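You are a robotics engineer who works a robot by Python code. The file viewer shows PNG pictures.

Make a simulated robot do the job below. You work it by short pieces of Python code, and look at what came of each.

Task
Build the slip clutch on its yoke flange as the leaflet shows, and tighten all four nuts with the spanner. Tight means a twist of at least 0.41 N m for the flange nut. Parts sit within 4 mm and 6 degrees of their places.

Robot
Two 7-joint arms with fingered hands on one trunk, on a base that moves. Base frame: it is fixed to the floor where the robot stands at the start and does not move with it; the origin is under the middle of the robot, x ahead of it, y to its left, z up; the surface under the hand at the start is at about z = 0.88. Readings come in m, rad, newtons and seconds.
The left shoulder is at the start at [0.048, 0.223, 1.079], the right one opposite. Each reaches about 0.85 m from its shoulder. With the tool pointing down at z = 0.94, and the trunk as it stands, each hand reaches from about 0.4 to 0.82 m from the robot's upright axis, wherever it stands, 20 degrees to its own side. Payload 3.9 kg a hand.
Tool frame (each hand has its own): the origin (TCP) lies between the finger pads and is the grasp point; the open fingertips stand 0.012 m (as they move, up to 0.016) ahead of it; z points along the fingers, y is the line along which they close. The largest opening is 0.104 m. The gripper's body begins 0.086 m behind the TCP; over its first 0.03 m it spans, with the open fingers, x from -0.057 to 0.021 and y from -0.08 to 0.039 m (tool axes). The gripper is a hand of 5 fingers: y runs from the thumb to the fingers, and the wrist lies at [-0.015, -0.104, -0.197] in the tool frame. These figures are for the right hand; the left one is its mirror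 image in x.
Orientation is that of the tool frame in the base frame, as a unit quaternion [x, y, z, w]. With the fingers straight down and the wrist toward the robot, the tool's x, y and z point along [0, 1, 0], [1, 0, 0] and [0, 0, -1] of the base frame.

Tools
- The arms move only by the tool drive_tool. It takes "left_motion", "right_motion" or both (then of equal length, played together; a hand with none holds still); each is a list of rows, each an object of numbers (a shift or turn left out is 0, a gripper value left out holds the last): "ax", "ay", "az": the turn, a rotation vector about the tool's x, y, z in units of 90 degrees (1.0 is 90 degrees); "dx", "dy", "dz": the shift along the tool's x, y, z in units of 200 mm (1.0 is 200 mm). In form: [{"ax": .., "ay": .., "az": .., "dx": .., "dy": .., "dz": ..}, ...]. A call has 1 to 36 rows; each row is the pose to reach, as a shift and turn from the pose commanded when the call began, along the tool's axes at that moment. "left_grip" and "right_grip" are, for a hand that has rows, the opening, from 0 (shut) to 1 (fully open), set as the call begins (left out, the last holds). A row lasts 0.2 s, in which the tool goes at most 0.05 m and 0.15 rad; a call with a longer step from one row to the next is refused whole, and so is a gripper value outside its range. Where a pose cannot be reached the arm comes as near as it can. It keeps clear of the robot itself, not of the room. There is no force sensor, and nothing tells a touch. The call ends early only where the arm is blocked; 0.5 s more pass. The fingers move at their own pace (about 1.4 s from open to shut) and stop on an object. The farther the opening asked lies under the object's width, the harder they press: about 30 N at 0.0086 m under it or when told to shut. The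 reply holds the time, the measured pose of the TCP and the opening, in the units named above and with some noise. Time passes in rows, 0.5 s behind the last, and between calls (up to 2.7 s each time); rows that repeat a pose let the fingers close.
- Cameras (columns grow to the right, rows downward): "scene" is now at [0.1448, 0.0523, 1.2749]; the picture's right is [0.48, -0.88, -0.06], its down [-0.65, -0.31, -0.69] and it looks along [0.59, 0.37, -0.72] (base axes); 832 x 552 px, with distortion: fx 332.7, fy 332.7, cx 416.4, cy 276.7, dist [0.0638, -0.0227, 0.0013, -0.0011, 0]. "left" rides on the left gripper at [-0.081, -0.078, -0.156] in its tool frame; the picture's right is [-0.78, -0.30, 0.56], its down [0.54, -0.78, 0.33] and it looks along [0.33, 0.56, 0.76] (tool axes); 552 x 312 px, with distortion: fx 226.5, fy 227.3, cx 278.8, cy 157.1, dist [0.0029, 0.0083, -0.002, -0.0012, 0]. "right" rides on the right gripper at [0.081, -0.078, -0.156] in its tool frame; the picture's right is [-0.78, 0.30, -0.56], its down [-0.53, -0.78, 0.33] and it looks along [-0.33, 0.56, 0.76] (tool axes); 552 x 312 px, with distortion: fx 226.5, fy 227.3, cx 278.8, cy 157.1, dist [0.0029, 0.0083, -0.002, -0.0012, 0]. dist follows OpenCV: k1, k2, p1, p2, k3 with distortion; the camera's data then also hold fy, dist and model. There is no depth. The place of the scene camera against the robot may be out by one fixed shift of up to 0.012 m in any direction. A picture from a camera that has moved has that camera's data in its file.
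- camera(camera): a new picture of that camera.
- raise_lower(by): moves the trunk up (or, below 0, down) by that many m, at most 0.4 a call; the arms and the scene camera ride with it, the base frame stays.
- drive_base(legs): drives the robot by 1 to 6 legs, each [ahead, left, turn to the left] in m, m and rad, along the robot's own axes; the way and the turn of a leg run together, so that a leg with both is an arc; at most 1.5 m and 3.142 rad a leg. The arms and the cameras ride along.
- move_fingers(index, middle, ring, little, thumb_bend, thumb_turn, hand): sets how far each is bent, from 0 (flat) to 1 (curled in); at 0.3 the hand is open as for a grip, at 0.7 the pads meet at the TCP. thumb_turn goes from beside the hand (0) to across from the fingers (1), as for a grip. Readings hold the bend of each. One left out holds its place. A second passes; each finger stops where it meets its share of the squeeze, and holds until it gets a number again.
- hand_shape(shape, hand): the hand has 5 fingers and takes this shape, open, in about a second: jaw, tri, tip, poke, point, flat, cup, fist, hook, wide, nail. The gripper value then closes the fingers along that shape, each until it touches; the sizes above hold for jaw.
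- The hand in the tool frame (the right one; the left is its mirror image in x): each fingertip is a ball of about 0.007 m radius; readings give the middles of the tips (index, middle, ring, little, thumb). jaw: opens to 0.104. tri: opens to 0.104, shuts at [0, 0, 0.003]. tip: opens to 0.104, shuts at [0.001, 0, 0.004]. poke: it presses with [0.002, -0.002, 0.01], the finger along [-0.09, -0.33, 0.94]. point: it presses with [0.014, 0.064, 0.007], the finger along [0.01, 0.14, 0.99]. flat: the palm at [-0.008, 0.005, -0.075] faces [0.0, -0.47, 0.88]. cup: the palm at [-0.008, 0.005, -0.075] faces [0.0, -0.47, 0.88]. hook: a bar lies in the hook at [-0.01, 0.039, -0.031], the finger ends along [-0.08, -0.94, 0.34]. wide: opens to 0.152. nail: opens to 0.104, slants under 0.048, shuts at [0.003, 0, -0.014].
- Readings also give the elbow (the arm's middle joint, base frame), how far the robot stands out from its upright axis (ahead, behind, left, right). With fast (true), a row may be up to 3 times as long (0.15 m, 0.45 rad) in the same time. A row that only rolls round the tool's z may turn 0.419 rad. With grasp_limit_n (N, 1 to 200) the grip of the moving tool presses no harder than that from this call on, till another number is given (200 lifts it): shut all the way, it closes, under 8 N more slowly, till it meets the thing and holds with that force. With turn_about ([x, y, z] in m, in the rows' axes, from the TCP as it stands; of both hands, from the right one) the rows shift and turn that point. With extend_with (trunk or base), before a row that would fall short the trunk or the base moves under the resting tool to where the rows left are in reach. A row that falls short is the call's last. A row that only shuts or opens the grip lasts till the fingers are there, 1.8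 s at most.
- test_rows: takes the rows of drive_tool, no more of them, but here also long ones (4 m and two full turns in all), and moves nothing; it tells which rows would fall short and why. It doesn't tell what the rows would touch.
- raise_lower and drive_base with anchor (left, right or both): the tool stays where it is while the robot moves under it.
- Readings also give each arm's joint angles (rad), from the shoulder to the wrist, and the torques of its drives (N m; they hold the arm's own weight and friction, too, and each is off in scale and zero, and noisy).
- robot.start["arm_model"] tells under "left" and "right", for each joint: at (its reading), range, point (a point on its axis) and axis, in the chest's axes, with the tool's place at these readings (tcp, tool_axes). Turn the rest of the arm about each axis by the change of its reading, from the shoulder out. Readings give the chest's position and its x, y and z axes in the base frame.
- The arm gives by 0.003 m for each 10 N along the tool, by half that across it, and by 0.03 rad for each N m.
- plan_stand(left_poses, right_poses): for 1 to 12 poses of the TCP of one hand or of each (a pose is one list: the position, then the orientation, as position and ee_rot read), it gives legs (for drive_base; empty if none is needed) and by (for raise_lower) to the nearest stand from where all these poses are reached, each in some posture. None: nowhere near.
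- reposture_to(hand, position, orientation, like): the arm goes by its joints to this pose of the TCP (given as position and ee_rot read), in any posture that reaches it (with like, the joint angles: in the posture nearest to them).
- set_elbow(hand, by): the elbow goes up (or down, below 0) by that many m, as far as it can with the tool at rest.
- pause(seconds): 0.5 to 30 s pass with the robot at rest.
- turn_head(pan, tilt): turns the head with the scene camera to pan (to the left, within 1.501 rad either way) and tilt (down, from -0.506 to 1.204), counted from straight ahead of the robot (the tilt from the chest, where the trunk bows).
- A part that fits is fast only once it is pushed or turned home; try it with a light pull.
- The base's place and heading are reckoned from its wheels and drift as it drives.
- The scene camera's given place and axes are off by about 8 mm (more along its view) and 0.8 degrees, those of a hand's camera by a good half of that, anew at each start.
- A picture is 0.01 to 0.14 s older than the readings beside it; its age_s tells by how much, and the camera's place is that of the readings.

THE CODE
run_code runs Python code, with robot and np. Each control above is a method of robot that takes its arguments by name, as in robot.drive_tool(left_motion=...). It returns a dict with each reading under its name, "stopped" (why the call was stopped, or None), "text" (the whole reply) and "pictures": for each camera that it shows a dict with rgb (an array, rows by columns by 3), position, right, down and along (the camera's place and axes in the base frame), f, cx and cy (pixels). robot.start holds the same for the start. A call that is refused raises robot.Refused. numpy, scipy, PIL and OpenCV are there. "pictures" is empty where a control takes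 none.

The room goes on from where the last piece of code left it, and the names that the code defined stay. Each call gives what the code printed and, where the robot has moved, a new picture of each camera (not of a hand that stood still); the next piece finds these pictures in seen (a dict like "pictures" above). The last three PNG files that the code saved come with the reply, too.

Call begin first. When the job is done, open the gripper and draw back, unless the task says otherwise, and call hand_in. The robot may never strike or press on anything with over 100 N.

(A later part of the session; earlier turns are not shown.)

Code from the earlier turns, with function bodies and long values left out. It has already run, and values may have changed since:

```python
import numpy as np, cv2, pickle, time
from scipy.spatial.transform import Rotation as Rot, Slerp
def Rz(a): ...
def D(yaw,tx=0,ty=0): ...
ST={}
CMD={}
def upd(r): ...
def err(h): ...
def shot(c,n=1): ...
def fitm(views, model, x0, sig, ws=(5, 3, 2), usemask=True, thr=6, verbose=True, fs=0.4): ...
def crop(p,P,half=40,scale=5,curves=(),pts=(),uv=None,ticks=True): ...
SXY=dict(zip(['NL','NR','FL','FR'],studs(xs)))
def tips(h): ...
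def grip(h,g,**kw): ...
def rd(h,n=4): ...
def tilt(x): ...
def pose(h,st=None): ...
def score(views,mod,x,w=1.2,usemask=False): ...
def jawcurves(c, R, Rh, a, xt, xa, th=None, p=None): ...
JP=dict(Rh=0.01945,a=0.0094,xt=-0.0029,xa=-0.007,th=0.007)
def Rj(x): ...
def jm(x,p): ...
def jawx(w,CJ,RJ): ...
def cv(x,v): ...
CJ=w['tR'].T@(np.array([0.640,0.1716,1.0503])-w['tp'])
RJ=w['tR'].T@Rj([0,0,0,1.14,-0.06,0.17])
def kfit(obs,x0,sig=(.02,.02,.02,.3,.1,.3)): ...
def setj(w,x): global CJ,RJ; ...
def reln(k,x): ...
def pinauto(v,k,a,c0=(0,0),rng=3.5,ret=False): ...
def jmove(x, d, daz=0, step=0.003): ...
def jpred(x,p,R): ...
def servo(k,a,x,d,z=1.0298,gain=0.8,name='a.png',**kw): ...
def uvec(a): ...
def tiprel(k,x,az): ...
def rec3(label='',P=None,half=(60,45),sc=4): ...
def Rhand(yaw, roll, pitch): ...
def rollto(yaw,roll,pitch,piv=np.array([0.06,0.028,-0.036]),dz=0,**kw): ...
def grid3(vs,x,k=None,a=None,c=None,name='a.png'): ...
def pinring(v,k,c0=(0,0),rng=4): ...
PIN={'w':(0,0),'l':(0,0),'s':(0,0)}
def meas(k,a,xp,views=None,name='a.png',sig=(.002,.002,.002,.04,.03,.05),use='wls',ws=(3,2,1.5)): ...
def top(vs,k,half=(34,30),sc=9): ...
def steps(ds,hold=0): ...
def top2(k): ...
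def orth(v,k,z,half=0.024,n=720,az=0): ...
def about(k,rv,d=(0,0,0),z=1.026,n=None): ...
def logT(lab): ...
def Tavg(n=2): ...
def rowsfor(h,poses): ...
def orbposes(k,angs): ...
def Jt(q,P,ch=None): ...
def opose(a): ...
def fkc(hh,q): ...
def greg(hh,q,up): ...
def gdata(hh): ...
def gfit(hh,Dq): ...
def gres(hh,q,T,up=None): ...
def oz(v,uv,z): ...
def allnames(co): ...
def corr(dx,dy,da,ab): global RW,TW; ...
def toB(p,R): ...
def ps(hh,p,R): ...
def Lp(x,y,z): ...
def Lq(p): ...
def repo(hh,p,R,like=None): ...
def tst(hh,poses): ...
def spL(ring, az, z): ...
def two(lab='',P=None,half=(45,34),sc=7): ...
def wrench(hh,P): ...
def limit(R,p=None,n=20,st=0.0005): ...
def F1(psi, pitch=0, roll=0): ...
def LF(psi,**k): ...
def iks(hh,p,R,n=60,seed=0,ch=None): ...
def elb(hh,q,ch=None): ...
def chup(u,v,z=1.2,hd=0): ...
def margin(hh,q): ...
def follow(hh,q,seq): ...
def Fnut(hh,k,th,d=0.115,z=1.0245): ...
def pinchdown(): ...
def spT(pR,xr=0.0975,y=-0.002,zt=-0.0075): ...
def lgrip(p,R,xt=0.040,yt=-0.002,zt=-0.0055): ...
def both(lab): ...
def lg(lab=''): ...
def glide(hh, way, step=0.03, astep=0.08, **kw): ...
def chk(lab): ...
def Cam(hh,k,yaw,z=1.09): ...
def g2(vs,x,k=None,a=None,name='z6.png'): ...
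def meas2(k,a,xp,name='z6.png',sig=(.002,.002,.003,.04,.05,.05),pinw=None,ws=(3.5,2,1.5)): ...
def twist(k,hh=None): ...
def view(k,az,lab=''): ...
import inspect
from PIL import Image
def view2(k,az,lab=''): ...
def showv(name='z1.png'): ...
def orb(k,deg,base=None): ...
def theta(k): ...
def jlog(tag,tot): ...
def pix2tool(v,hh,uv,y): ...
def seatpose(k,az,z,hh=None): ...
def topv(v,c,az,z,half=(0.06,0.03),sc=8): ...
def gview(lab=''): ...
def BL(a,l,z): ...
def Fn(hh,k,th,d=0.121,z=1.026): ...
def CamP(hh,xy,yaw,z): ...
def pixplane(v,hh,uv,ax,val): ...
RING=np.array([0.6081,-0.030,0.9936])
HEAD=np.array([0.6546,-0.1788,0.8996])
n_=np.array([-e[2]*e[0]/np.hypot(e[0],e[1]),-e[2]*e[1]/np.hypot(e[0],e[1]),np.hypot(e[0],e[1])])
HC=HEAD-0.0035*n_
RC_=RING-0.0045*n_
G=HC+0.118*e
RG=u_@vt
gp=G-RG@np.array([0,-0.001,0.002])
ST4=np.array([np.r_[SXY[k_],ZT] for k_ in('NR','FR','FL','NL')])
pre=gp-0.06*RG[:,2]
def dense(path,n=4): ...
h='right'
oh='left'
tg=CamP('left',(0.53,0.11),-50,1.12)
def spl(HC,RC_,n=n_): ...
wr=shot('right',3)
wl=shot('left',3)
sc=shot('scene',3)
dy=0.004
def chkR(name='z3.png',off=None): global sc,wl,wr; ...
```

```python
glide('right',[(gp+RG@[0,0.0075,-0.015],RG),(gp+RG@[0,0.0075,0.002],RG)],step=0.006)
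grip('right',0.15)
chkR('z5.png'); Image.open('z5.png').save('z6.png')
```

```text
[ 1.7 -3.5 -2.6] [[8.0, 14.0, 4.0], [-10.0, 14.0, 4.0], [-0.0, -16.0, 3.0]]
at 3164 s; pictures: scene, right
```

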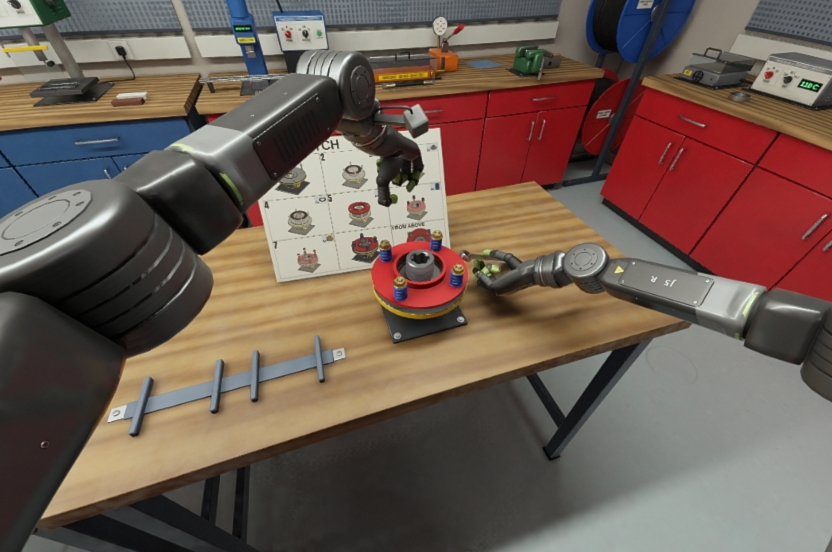

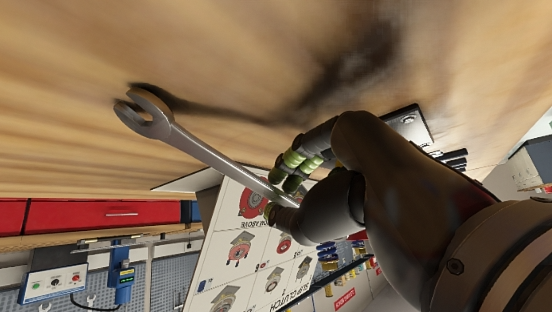

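View /workdir/runs/start0/z5.png

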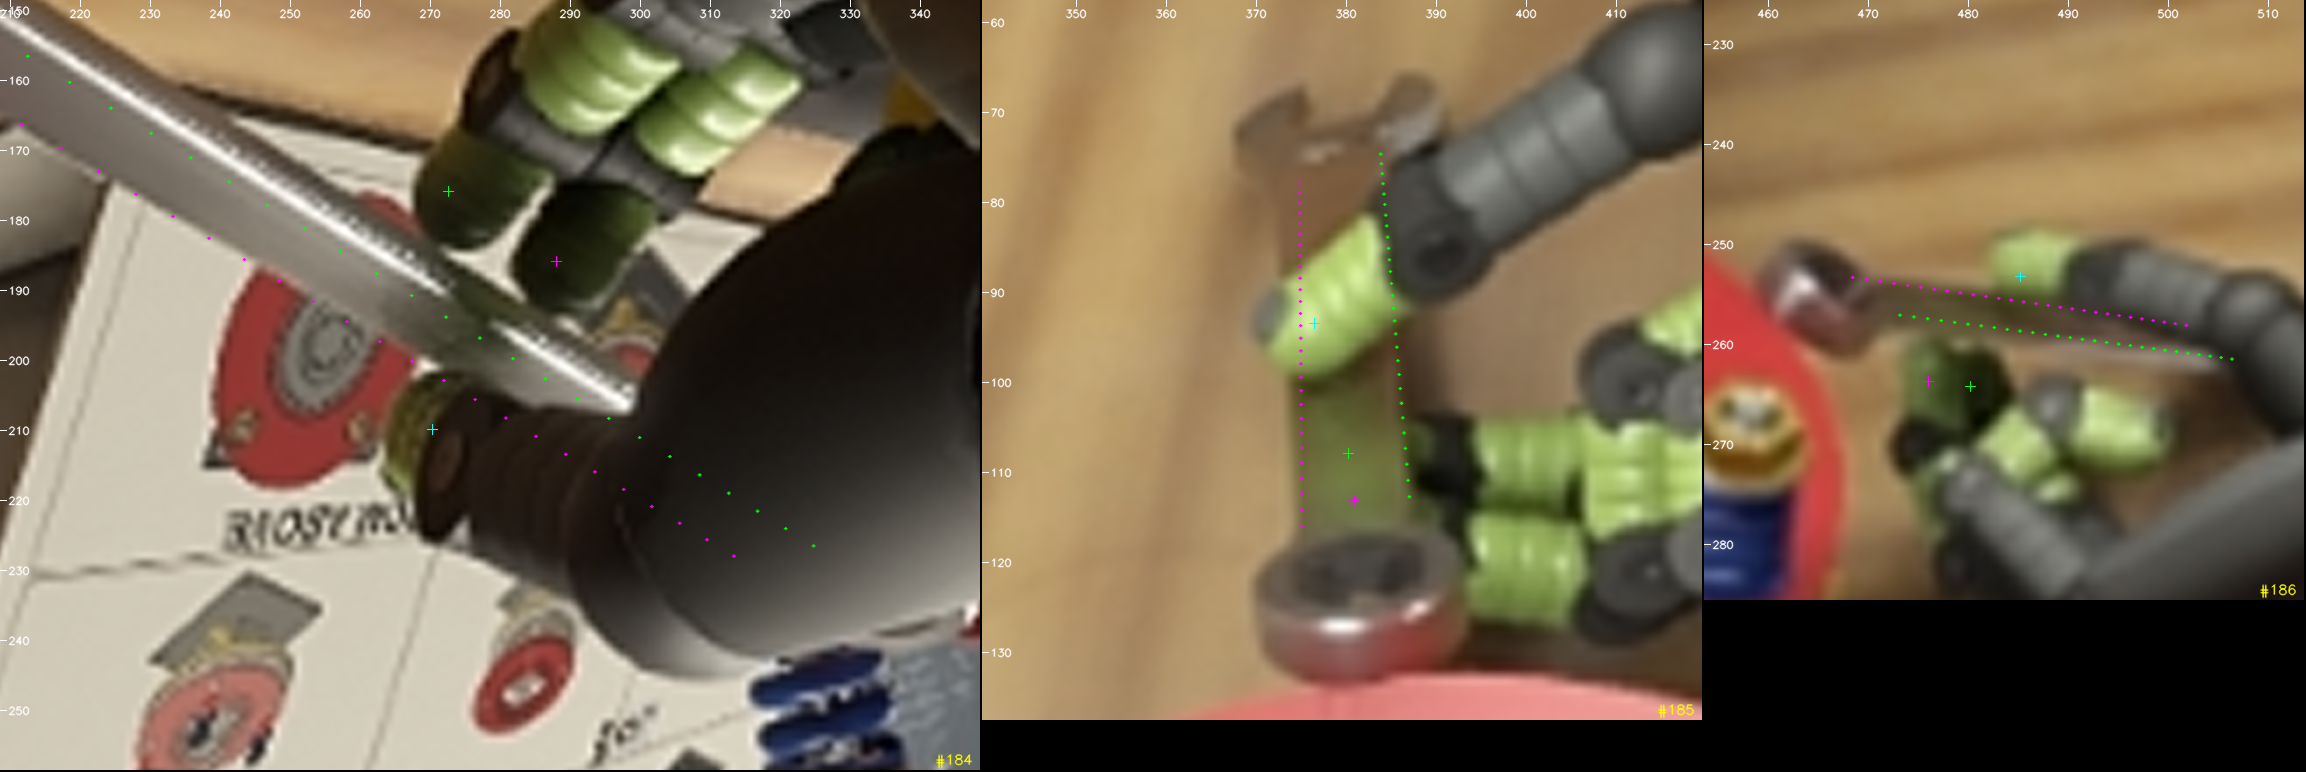

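```python
for nm,uv,zv in[('near top',(272,190),-0.0065),('near top',(298,206),-0.0065),('near top',(230,163),-0.0065),('far top',(266,199),0.0075),('far top',(243,184),0.0075),('near bot',(274,186),-0.0075),('near bot',(298,201),-0.0075)]:
    print(nm,(pixplane(wr,'right',uv,2,zv)*1e3).round(1))
p,R=pose('right')
best=None
for dx in (0,0.003,-0.003):
  for dz in (0,-0.004,0.004):
    t0=np.array([-n_[1],n_[0]]); t0=t0/np.linalg.norm(t0)*np.radians(31)
    x0=np.r_[HEAD+[dx,0,dz-0.003],(107.35+180-16)/100,t0]
    x=fitm([wr,wl],jm,x0,[.004,.004,.004,.08,.1,.1],ws=(4,3,2,1.5),usemask=False,verbose=False); s_=score([wr,wl],jm,x)
    if best is None or s_>best[0]: best=(s_,x)
x=best[1]; print(best[0],x, (R.T@(x[:3]-p)*1e3).round(1),(R.T@Rj(x)).round(3))
ims=[[crop(v,x[:3],hh,s_,curves=cv(x,v))] for v,hh,s_ in ((wr,(40,35),10),(wl,(25,25),14))]; showv('z1.png')
```

```text
near top [ 9.7 -2.9 -6.5]
near top [-18.7  -2.8  -6.5]
near top [50.3 -2.3 -6.5]
far top [ 5.5 -5.9  7.5]
far top [29.9 -4.9  7.5]
near bot [ 9.7  0.7 -7.5]
near bot [-16.7   0.8  -7.5]
75.02408067753623 [ 0.6549 -0.1769  0.894   2.7067  0.5261 -0.0087] [114.8  -6.7   0.1] [[ 0.969  0.244 -0.034]
 [ 0.006 -0.158 -0.987]
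 [-0.247  0.957 -0.155]]
at 3164 s; pictures: z1.png
```

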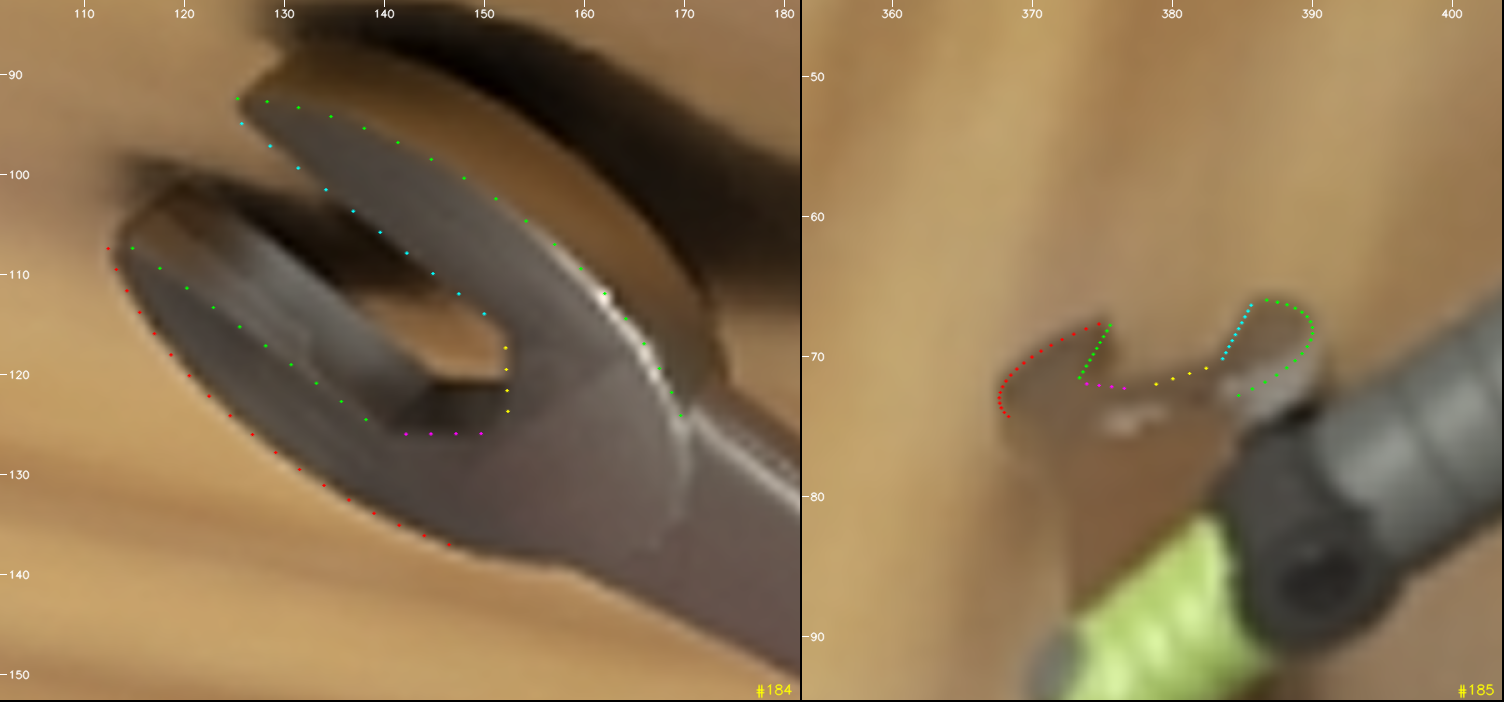

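```python
ims=[]
def gl(lab):
    w=shot('right',1); o=shot('left',1); T=rd('right',3)[0]; p=pose('right')[0]
    print(lab,'t',ST['t'],ST['right_width'],(T[[0,1,4]]*1e3).round(1).tolist())
    ims.append([crop(w,None,(100,65),2,uv=(205,150)),crop(w,None,(25,20),8,uv=(272,194)),crop(o,p,(25,25),8)])
grip('right',0.0,hold=2,grasp_limit_n=30); gl('closed')
pc,Rc=CMD['right']; glide('right',[(pc+[0,-0.006,0.02],Rc)],step=0.006); gl('up')
upd(robot.pause(seconds=6)); gl('6s')
upd(robot.pause(seconds=10)); gl('16s')
showv('z2.png')
```

```text
closed t 3165.1 0.0002 [[10.0, 3.3, 3.5], [-8.1, 1.8, 2.3], [1.2, -0.2, 1.3]]
up t 3166.7 0.0002 [[10.0, 3.3, 3.5], [-9.5, -2.2, 0.6], [0.0, 1.2, -0.3]]
6s t 3172.7 0.0002 [[10.0, 3.3, 3.5], [-9.5, -2.2, 0.6], [0.0, 1.2, -0.3]]
16s t 3182.7 0.0002 [[10.0, 3.3, 3.5], [-9.5, -2.2, 0.6], [0.0, 1.2, -0.3]]
at 3183 s; pictures: scene, right, z2.png
```

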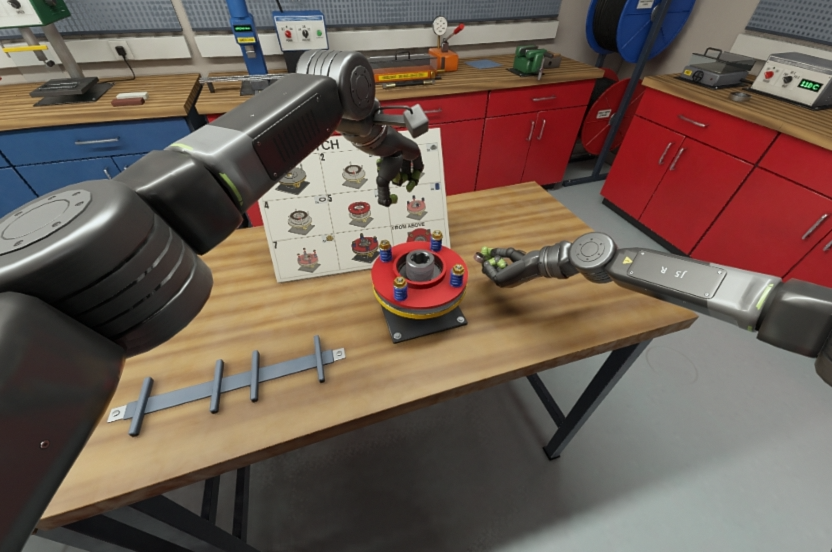

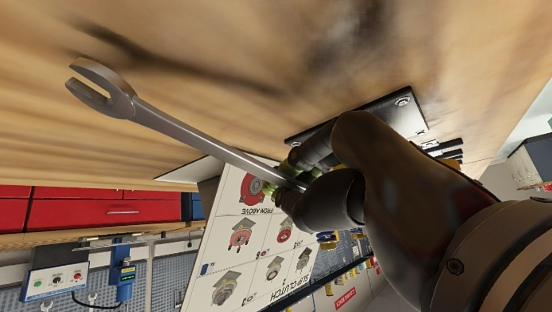

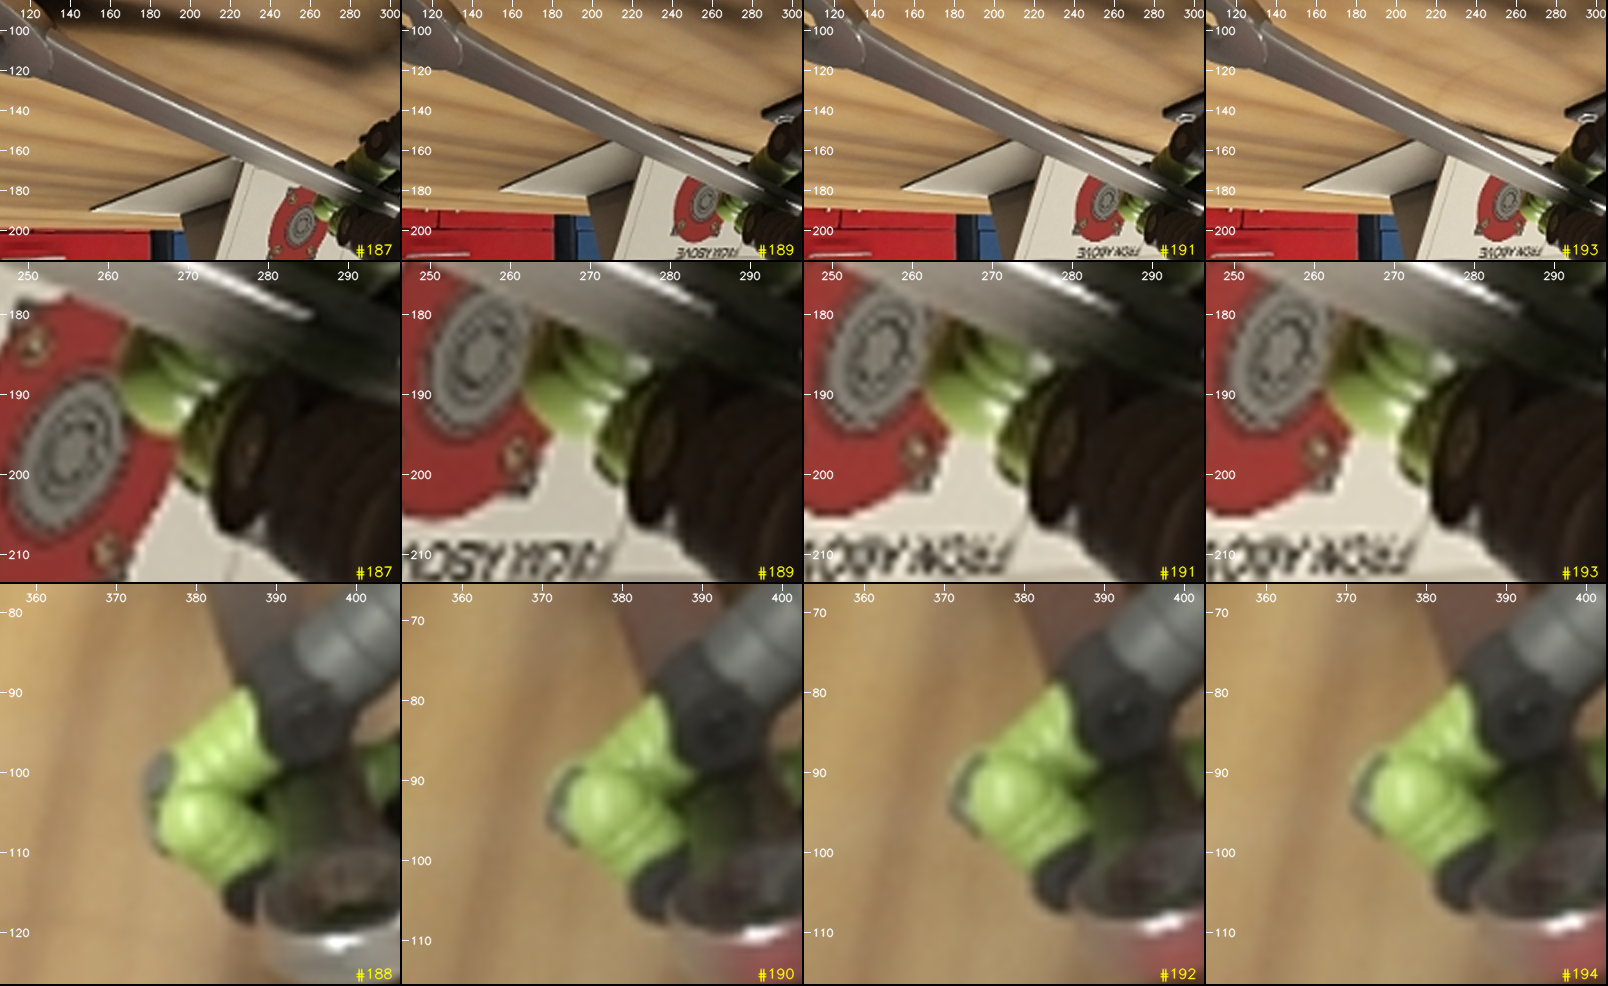

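```python
wr=shot('right',3); wl=shot('left',3); sc=shot('scene',3); p,R=pose('right')
ims=[[crop(wr,None,(60,45),8,uv=(105,90)),crop(wr,None,(60,40),8,uv=(290,180))],[crop(wl,p,(50,50),8)],[crop(sc,p,(35,35),10)]]; showv('z1.png')
print(ST['right_bend'],(tips('right')*1e3).round(0).tolist(),p)
```

```text
[0.7, 0.73, 1.0, 1.0, 0.75, 1.0] [[10.0, 3.0, 4.0], [-10.0, -2.0, 1.0], [-25.0, -5.0, -66.0], [-37.0, -4.0, -71.0], [0.0, 1.0, -0.0]] [ 0.6241 -0.0823  0.9697]
at 3183 s; pictures: none, as the robot has not moved
```

View /workdir/runs/start0/z1.png

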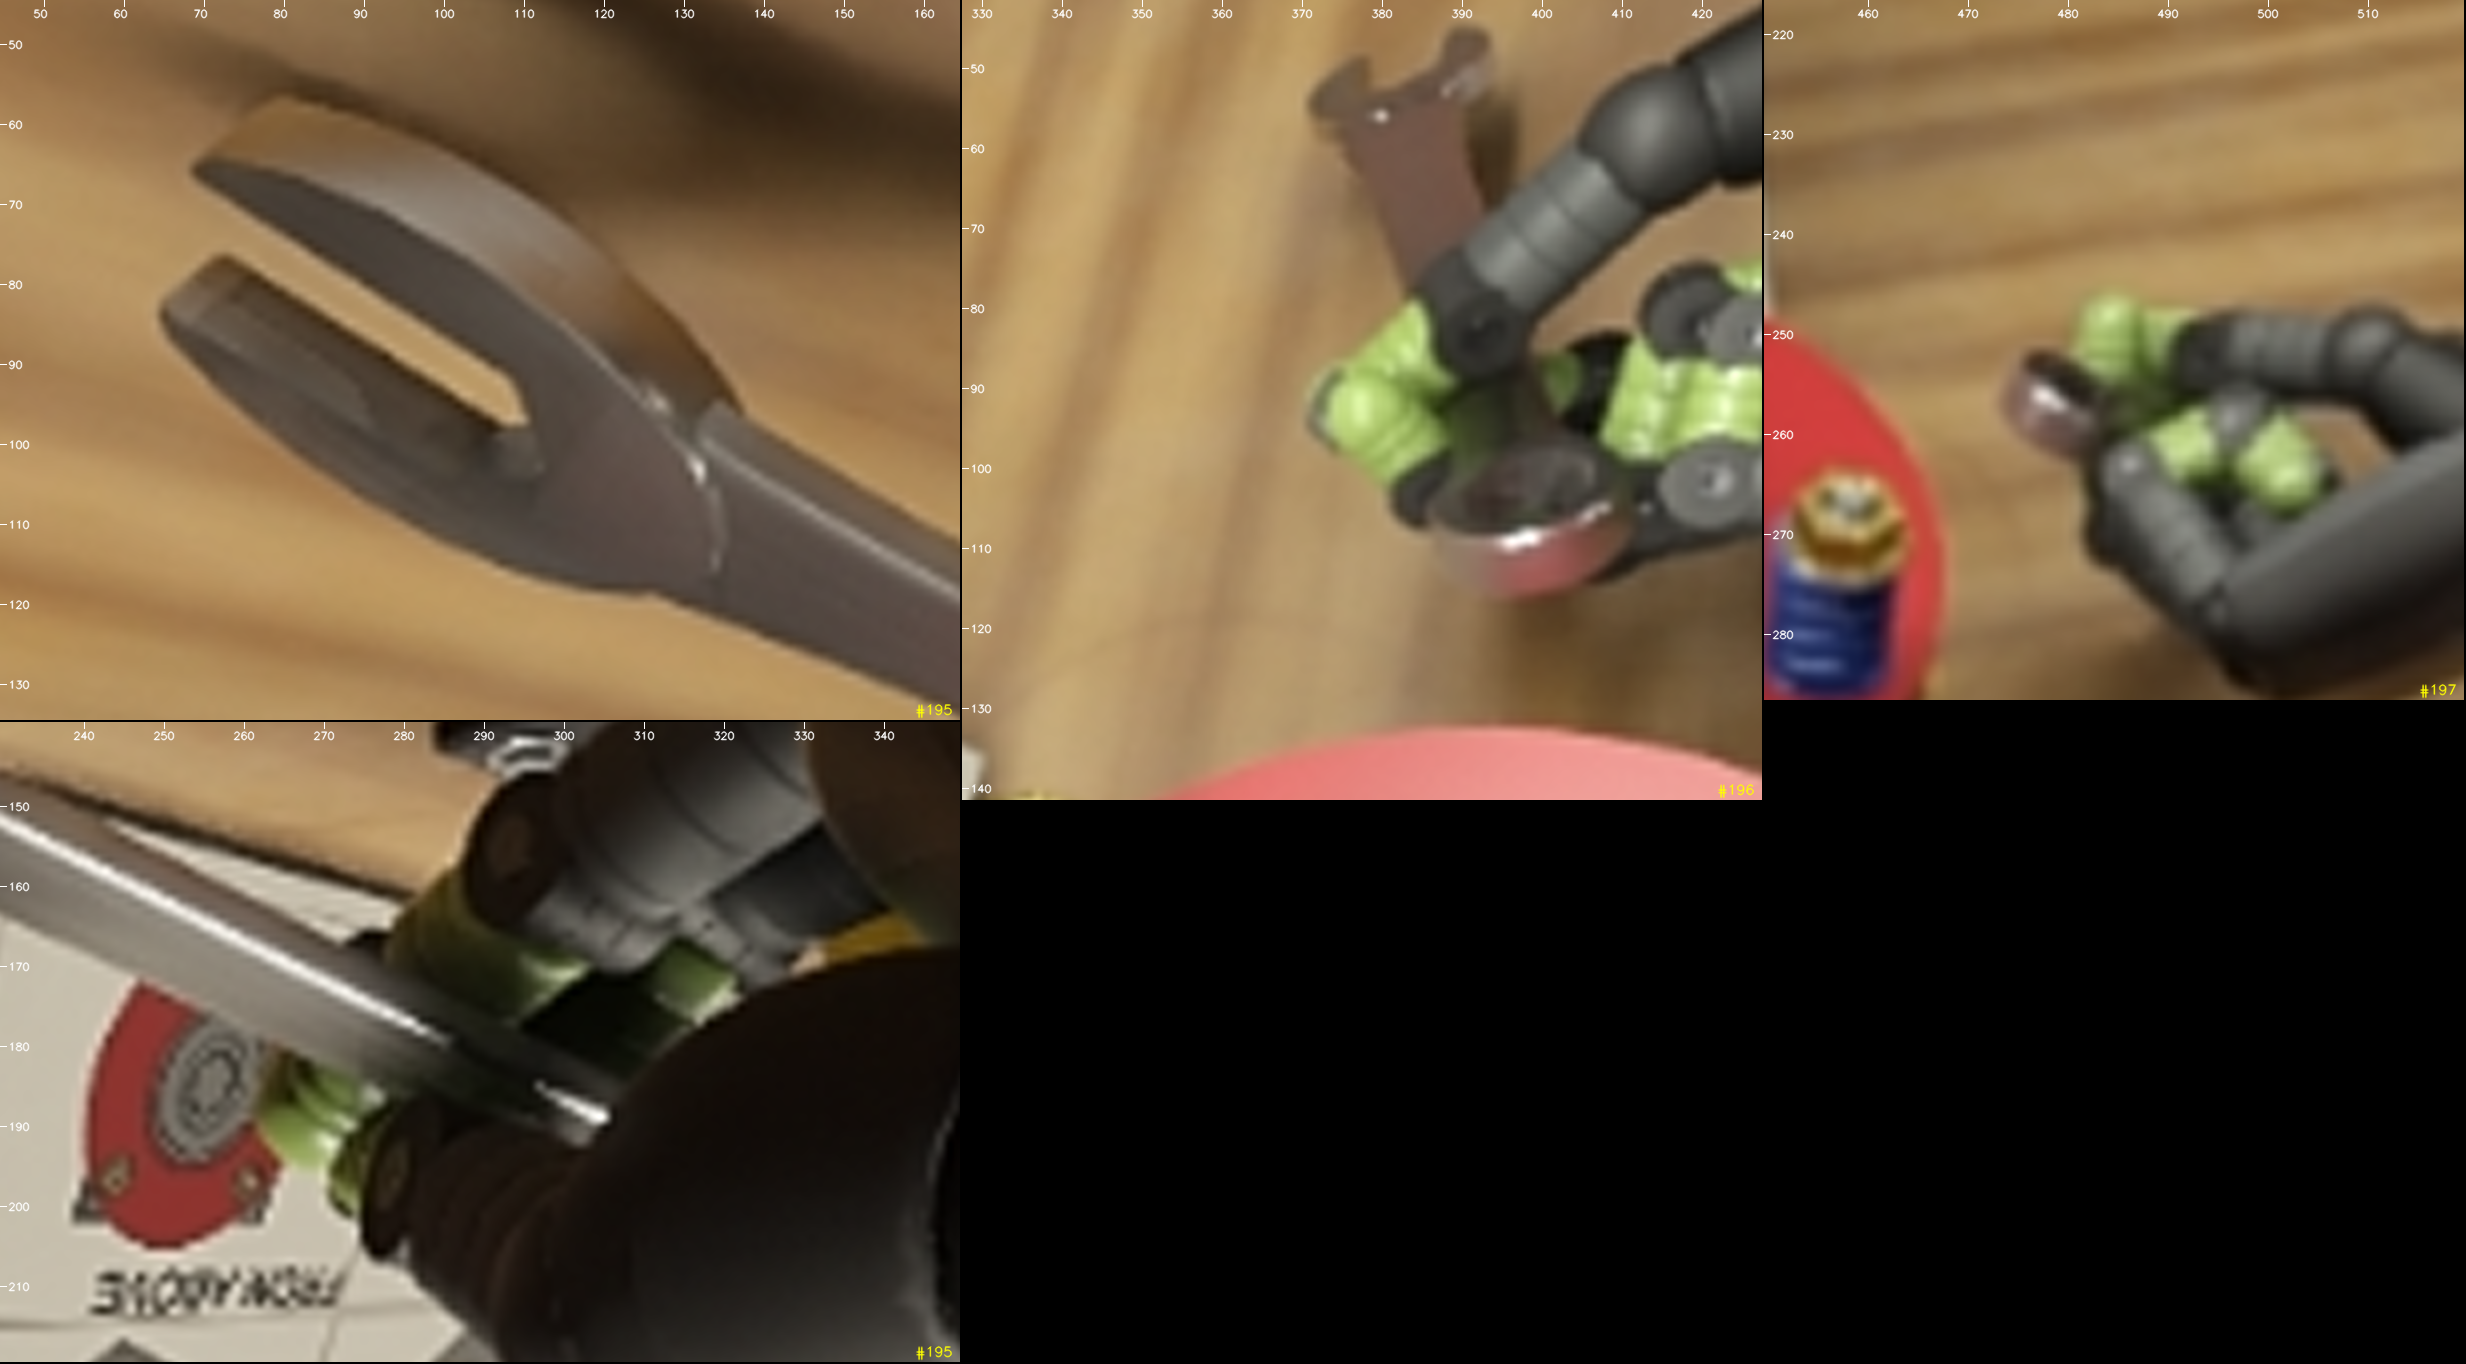

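```python
print(JP)
xt=JP['xt']*1e3 if JP['xt']<1 else JP['xt']; a_=JP['a']*1e3 if JP['a']<1 else JP['a']; xa=JP['xa']*1e3 if abs(JP['xa'])<1 else JP['xa']
cs=jawcurves(np.zeros(3),np.eye(3),JP['Rh'],JP['a'],JP['xt'],JP['xa'])
for c in cs: print((np.array(c[0] if isinstance(c,tuple) else c)[[0,-1]]*1e3).round(1).tolist())
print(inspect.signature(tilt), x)
```

```text
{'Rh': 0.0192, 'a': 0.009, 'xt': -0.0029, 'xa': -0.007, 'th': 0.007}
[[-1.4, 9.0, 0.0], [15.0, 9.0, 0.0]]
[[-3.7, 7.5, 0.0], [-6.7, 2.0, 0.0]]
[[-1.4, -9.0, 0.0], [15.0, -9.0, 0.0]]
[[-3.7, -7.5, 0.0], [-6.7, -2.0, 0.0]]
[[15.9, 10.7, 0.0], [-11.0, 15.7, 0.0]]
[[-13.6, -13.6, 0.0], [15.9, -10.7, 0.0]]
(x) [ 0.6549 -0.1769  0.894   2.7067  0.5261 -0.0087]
at 3183 s; pictures: none, as the robot has not moved
```

```python
obs=[(wr,(17,-9,0),(68.5,65.7)),(wr,(17,-9,-7),(80,56.5)),(wr,(17,9,0),(64.5,84)),(wr,(17,9,-7),(72.5,76.3)),(wr,(-2.9,-9,0),(108,91)),(wl,(17,9,0),(378,48.7)),(wl,(17,-9,0),(389,45.3))]
x1=kfit(obs,x+[0,-0.02,0.02,0,0,0],sig=(.03,.03,.03,.3,.3,.3))
x2=fitm([wr,wl],jm,x1,[.003,.003,.003,.05,.08,.08],ws=(3,2,1.5),usemask=False,verbose=False)
print(x2,(R.T@(x2[:3]-p)*1e3).round(1)); print((R.T@Rj(x2)).round(3))
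ims=[[crop(v,x2[:3],hh,s_,curves=cv(x2,v))] for v,hh,s_ in ((wr,(45,40),9),(wl,(25,25),14))]; showv('z2.png')
```

```text
[ 0.6505 -0.2058  0.9112  2.7618  0.5112  0.0111] [-0.1 -1.6 -1.3  1.3 -0.6 -0.9  1.   0.4  1.1  0.7  0.1 -0.4 -0.5  0.5]
[ 0.651  -0.2063  0.9103  2.7538  0.4388  0.0883] [138.9 -13.7 -11.4]
[[ 0.977  0.193 -0.092]
 [-0.08  -0.065 -0.995]
 [-0.198  0.979 -0.048]]
at 3183 s; pictures: z2.png
```

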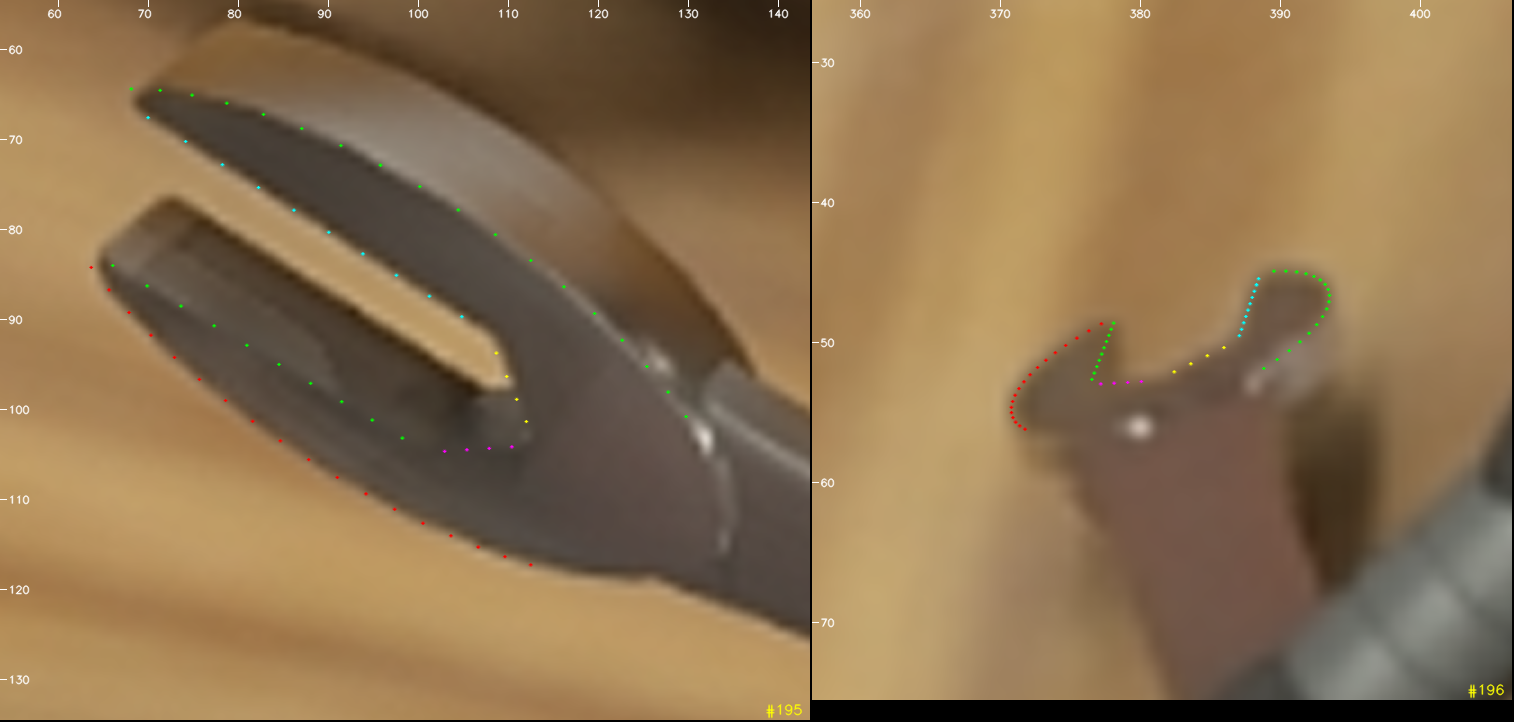

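```python
setj(wr,x2); CJ0,RJ0=CJ.copy(),RJ.copy()
def HP(c,az,roll=0,pitch=0):
    Rh=Rz(az)@Rot.from_rotvec([0,np.radians(pitch),0]).as_matrix()@Rot.from_rotvec([np.radians(roll),0,0]).as_matrix(); R=Rh@RJ.T
    return np.array(c)-R@CJ,R
glide('left',[(np.array([0.58,0.30,1.20]),D(-35)),(np.array([0.52,0.48,1.24]),D(-20))],step=0.045)
w1=[HP((0.645,-0.215,0.945),275,pitch=20),HP((0.63,-0.235,1.02),272,pitch=0)]
print([w[0].round(3) for w in w1]); 
full=w1+[HP((0.61,-0.19,1.10),268),HP((0.56,0.0,1.10),260),HP((*SXY['NL'],1.10),255),HP((*SXY['NL'],1.027),255),HP((*SXY['NL'],1.027),225),HP((*SXY['NL'],1.027),200)]
print(tst('right',full).split('\n')[0])
glide('right',w1,step=0.015,astep=0.06)
def inh(lab='',upd_=False,show=True):
    w=shot('right',2); x0=jawx(w,CJ,RJ); x=fitm([w],jm,x0,[.004,.004,.004,.05,.06,.06],ws=(4,3,2,1.5),usemask=False,verbose=False)
    c=w['tR'].T@(x[:3]-w['tp']); Rr=w['tR'].T@Rj(x)
    print(lab,'t',ST['t'],'CJ',(c*1e3).round(1),'n',Rr[:,2].round(3),'x',Rr[:,0].round(3),'sc %.0f'%score([w],jm,x),(tips('right')[[0,1,4]]*1e3).round(0).astype(int).tolist())
    if show: ims.append([crop(w,None,(50,40),4,uv=(100,90),curves=cv(x0,w)),crop(w,None,(50,30),4,uv=(285,180))])
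    return w,x
ims=[]; inh('level'); showv('z3.png')
```

```text
CJ [138.9 -13.7 -11.4] n [-0.092 -0.995 -0.048] az-yaw 167.7
[array([ 0.617, -0.086,  0.991]), array([ 0.609, -0.097,  1.019])]
every row is in reach
level t 3189.1 CJ [135.3 -14.7 -15.2] n [-0.094 -0.994 -0.054] x [ 0.983 -0.084 -0.165] sc 50 [[10, 3, 4], [-10, -2, 1], [0, 1, 0]]
at 3189 s; pictures: scene, right, left, z3.png
```

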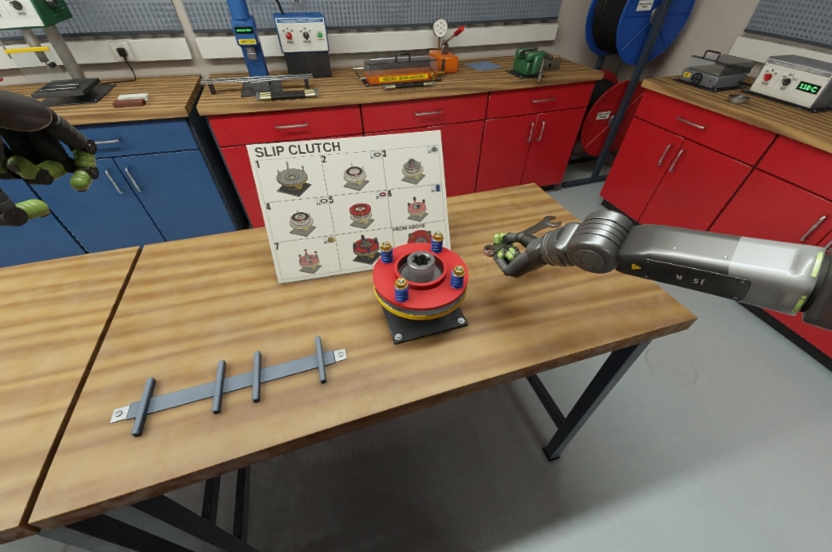

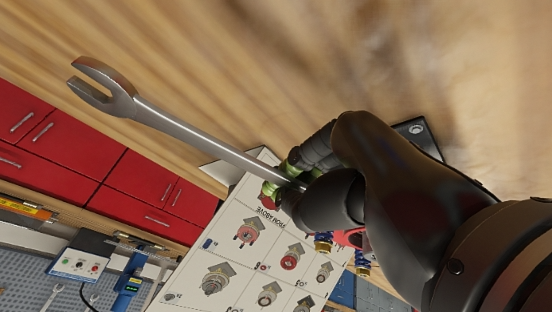

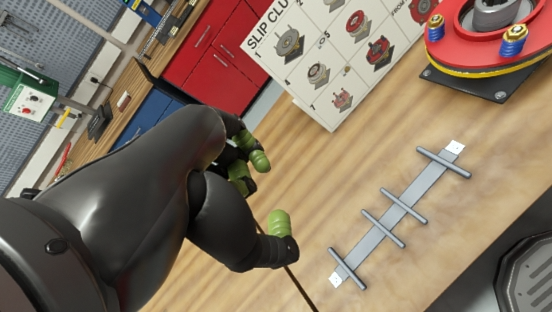

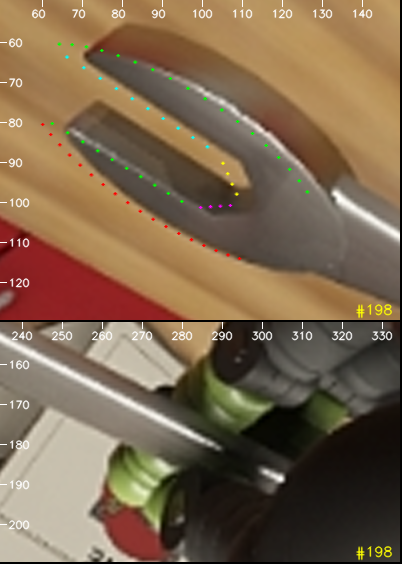

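```python
glide('right',[HP((0.61,-0.20,1.10),268),HP((0.56,0.0,1.10),260),HP((*SXY['NL'],1.10),255),HP((*SXY['NL'],1.05),255)],step=0.025,astep=0.06)
ims=[]; inh('NL')
k='NL'; az0=255
wayL=[(np.array([0.60,0.28,1.22]),D(-35)),(Cam('left','NL',-35,1.18)),Cam('left','NL',-35,1.11)]
print(tst('left',wayL).split('\n')[0]); print(np.round(ST['right_joint angles'],2))
if 'every row' in tst('left',wayL): glide('left',wayL,step=0.045)
ov=pinring(shot(oh,2),k,(0,0),rng=5); print(ov['pin']); PIN['l']=tuple(ov['pin'])
ims.append([orth(ov,k,1.028,n=600,az=az0)]); showv('z1.png')
```

```text
NL t 3196.2 CJ [136.1 -12.  -12.4] n [-0.084 -0.994 -0.064] x [ 0.968 -0.067 -0.241] sc 43 [[10, 3, 4], [-10, -2, 1], [0, 1, 0]]
every row is in reach
[ 1.36  0.22 -1.59  1.84 -2.67  1.58  1.71]
[1.75 5.  ]
at 3200 s; pictures: scene, right, left, z1.png
```

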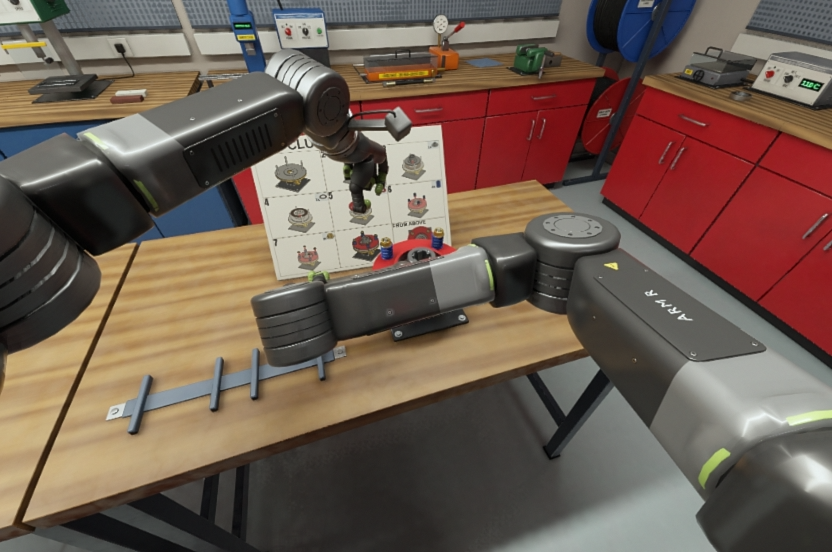

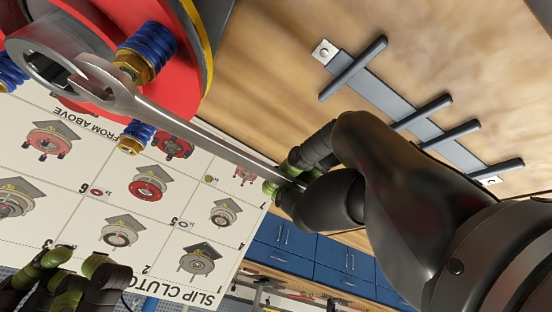

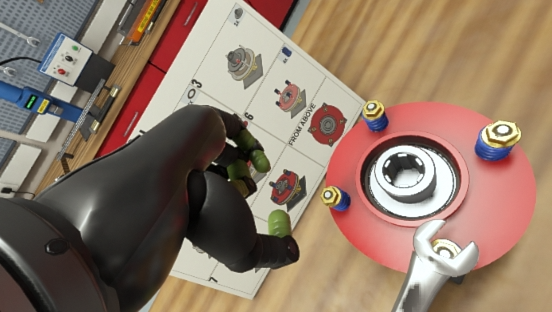

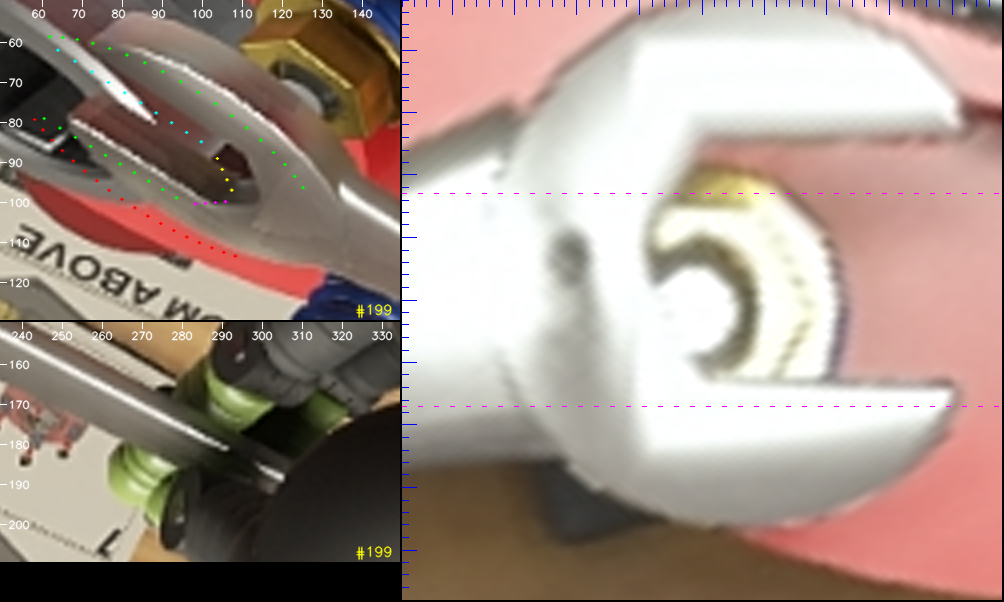

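```python
xj=uvec(az0); yj=uvec(az0+90)
def view2(k,az,lab=''):
    w=shot(h,1); ov=pinring(shot(oh,2),k,PIN['l']); PIN['l']=tuple(ov['pin']); print(lab,'p',(pose(h)[0]*1e3).round(1),'Ft,Fr,Fz,Mz,twist',twist(k).round(2),(tips(h)[[0,1,4]]*1e3).round(0).astype(int).tolist(),ov['pin'])
    ims.append([orth(ov,k,1.028,n=400,az=az),crop(w,None,(40,35),5,uv=(98,84)),crop(w,None,(40,25),5,uv=(280,180))]); return w,ov
ims=[]
steps([-0.0075*xj-0.0038*yj+[0,0,-0.004]]); view2(k,az0,'a')
steps([[0,0,-0.005]]); view2(k,az0,'b')
showv('z2.png')
```

```text
a p [ 556.2  278.2 1041.5] Ft,Fr,Fz,Mz,twist [-0.97 -0.29  1.2   0.04 -0.1 ] [[10, 3, 4], [-10, -2, 1], [0, 1, 0]] [2.25 6.5 ]
b p [ 556.5  278.1 1037.7] Ft,Fr,Fz,Mz,twist [1.22 0.86 0.02 0.02 0.2 ] [[10, 3, 4], [-10, -2, 1], [0, 1, 0]] [2.25 6.5 ]
at 3204 s; pictures: scene, right, z2.png
```

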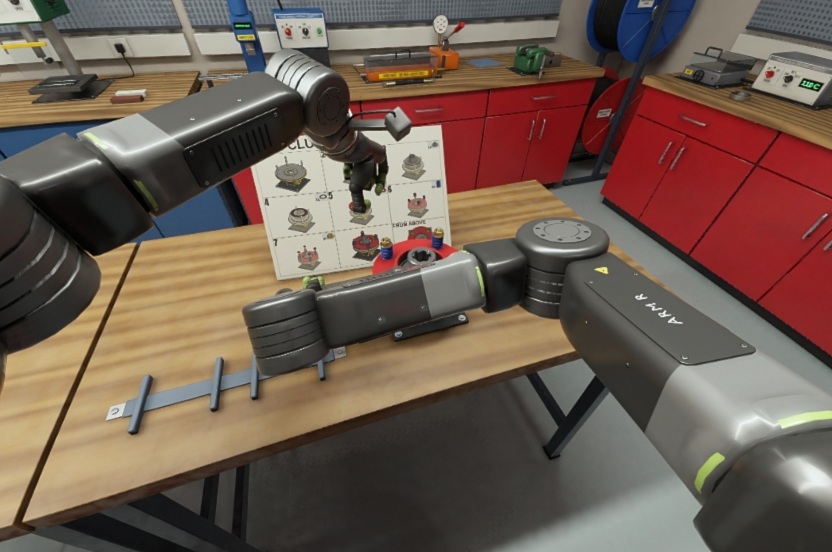

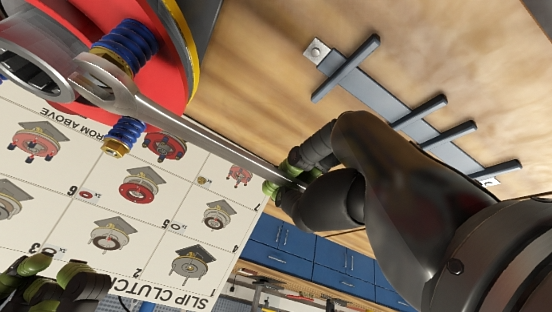

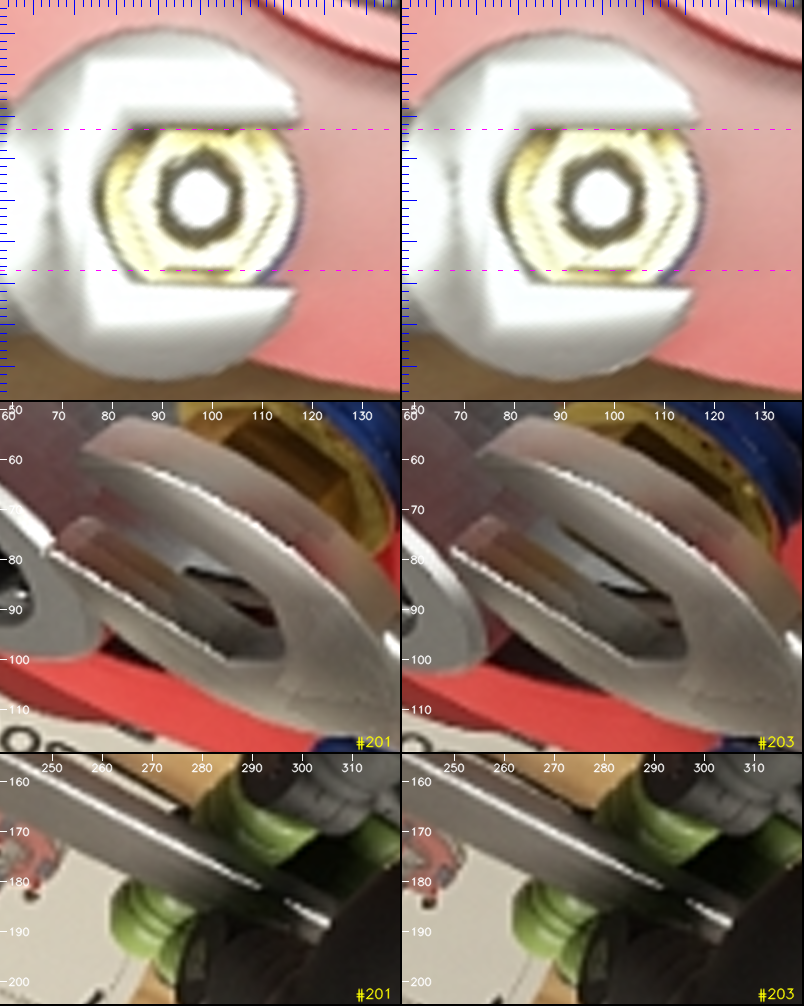

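```python
ims=[]
steps([0.0004*yj+[0,0,-0.004]]); view2(k,az0,'a')
steps([[0,0,-0.003]]); view2(k,az0,'b')
showv('z3.png')
```

```text
a p [ 556.4  278.7 1032.2] Ft,Fr,Fz,Mz,twist [0.5  0.58 0.43 0.05 0.12] [[10, 3, 4], [-10, -2, 1], [0, 1, 0]] [2.25 6.5 ]
b p [ 556.5  279.7 1030.7] Ft,Fr,Fz,Mz,twist [ 1.49  0.76 -0.58  0.03  0.25] [[10, 2, 5], [-10, -2, 1], [0, 1, 0]] [2.25 6.25]
at 3206 s; pictures: scene, right, z3.png
```

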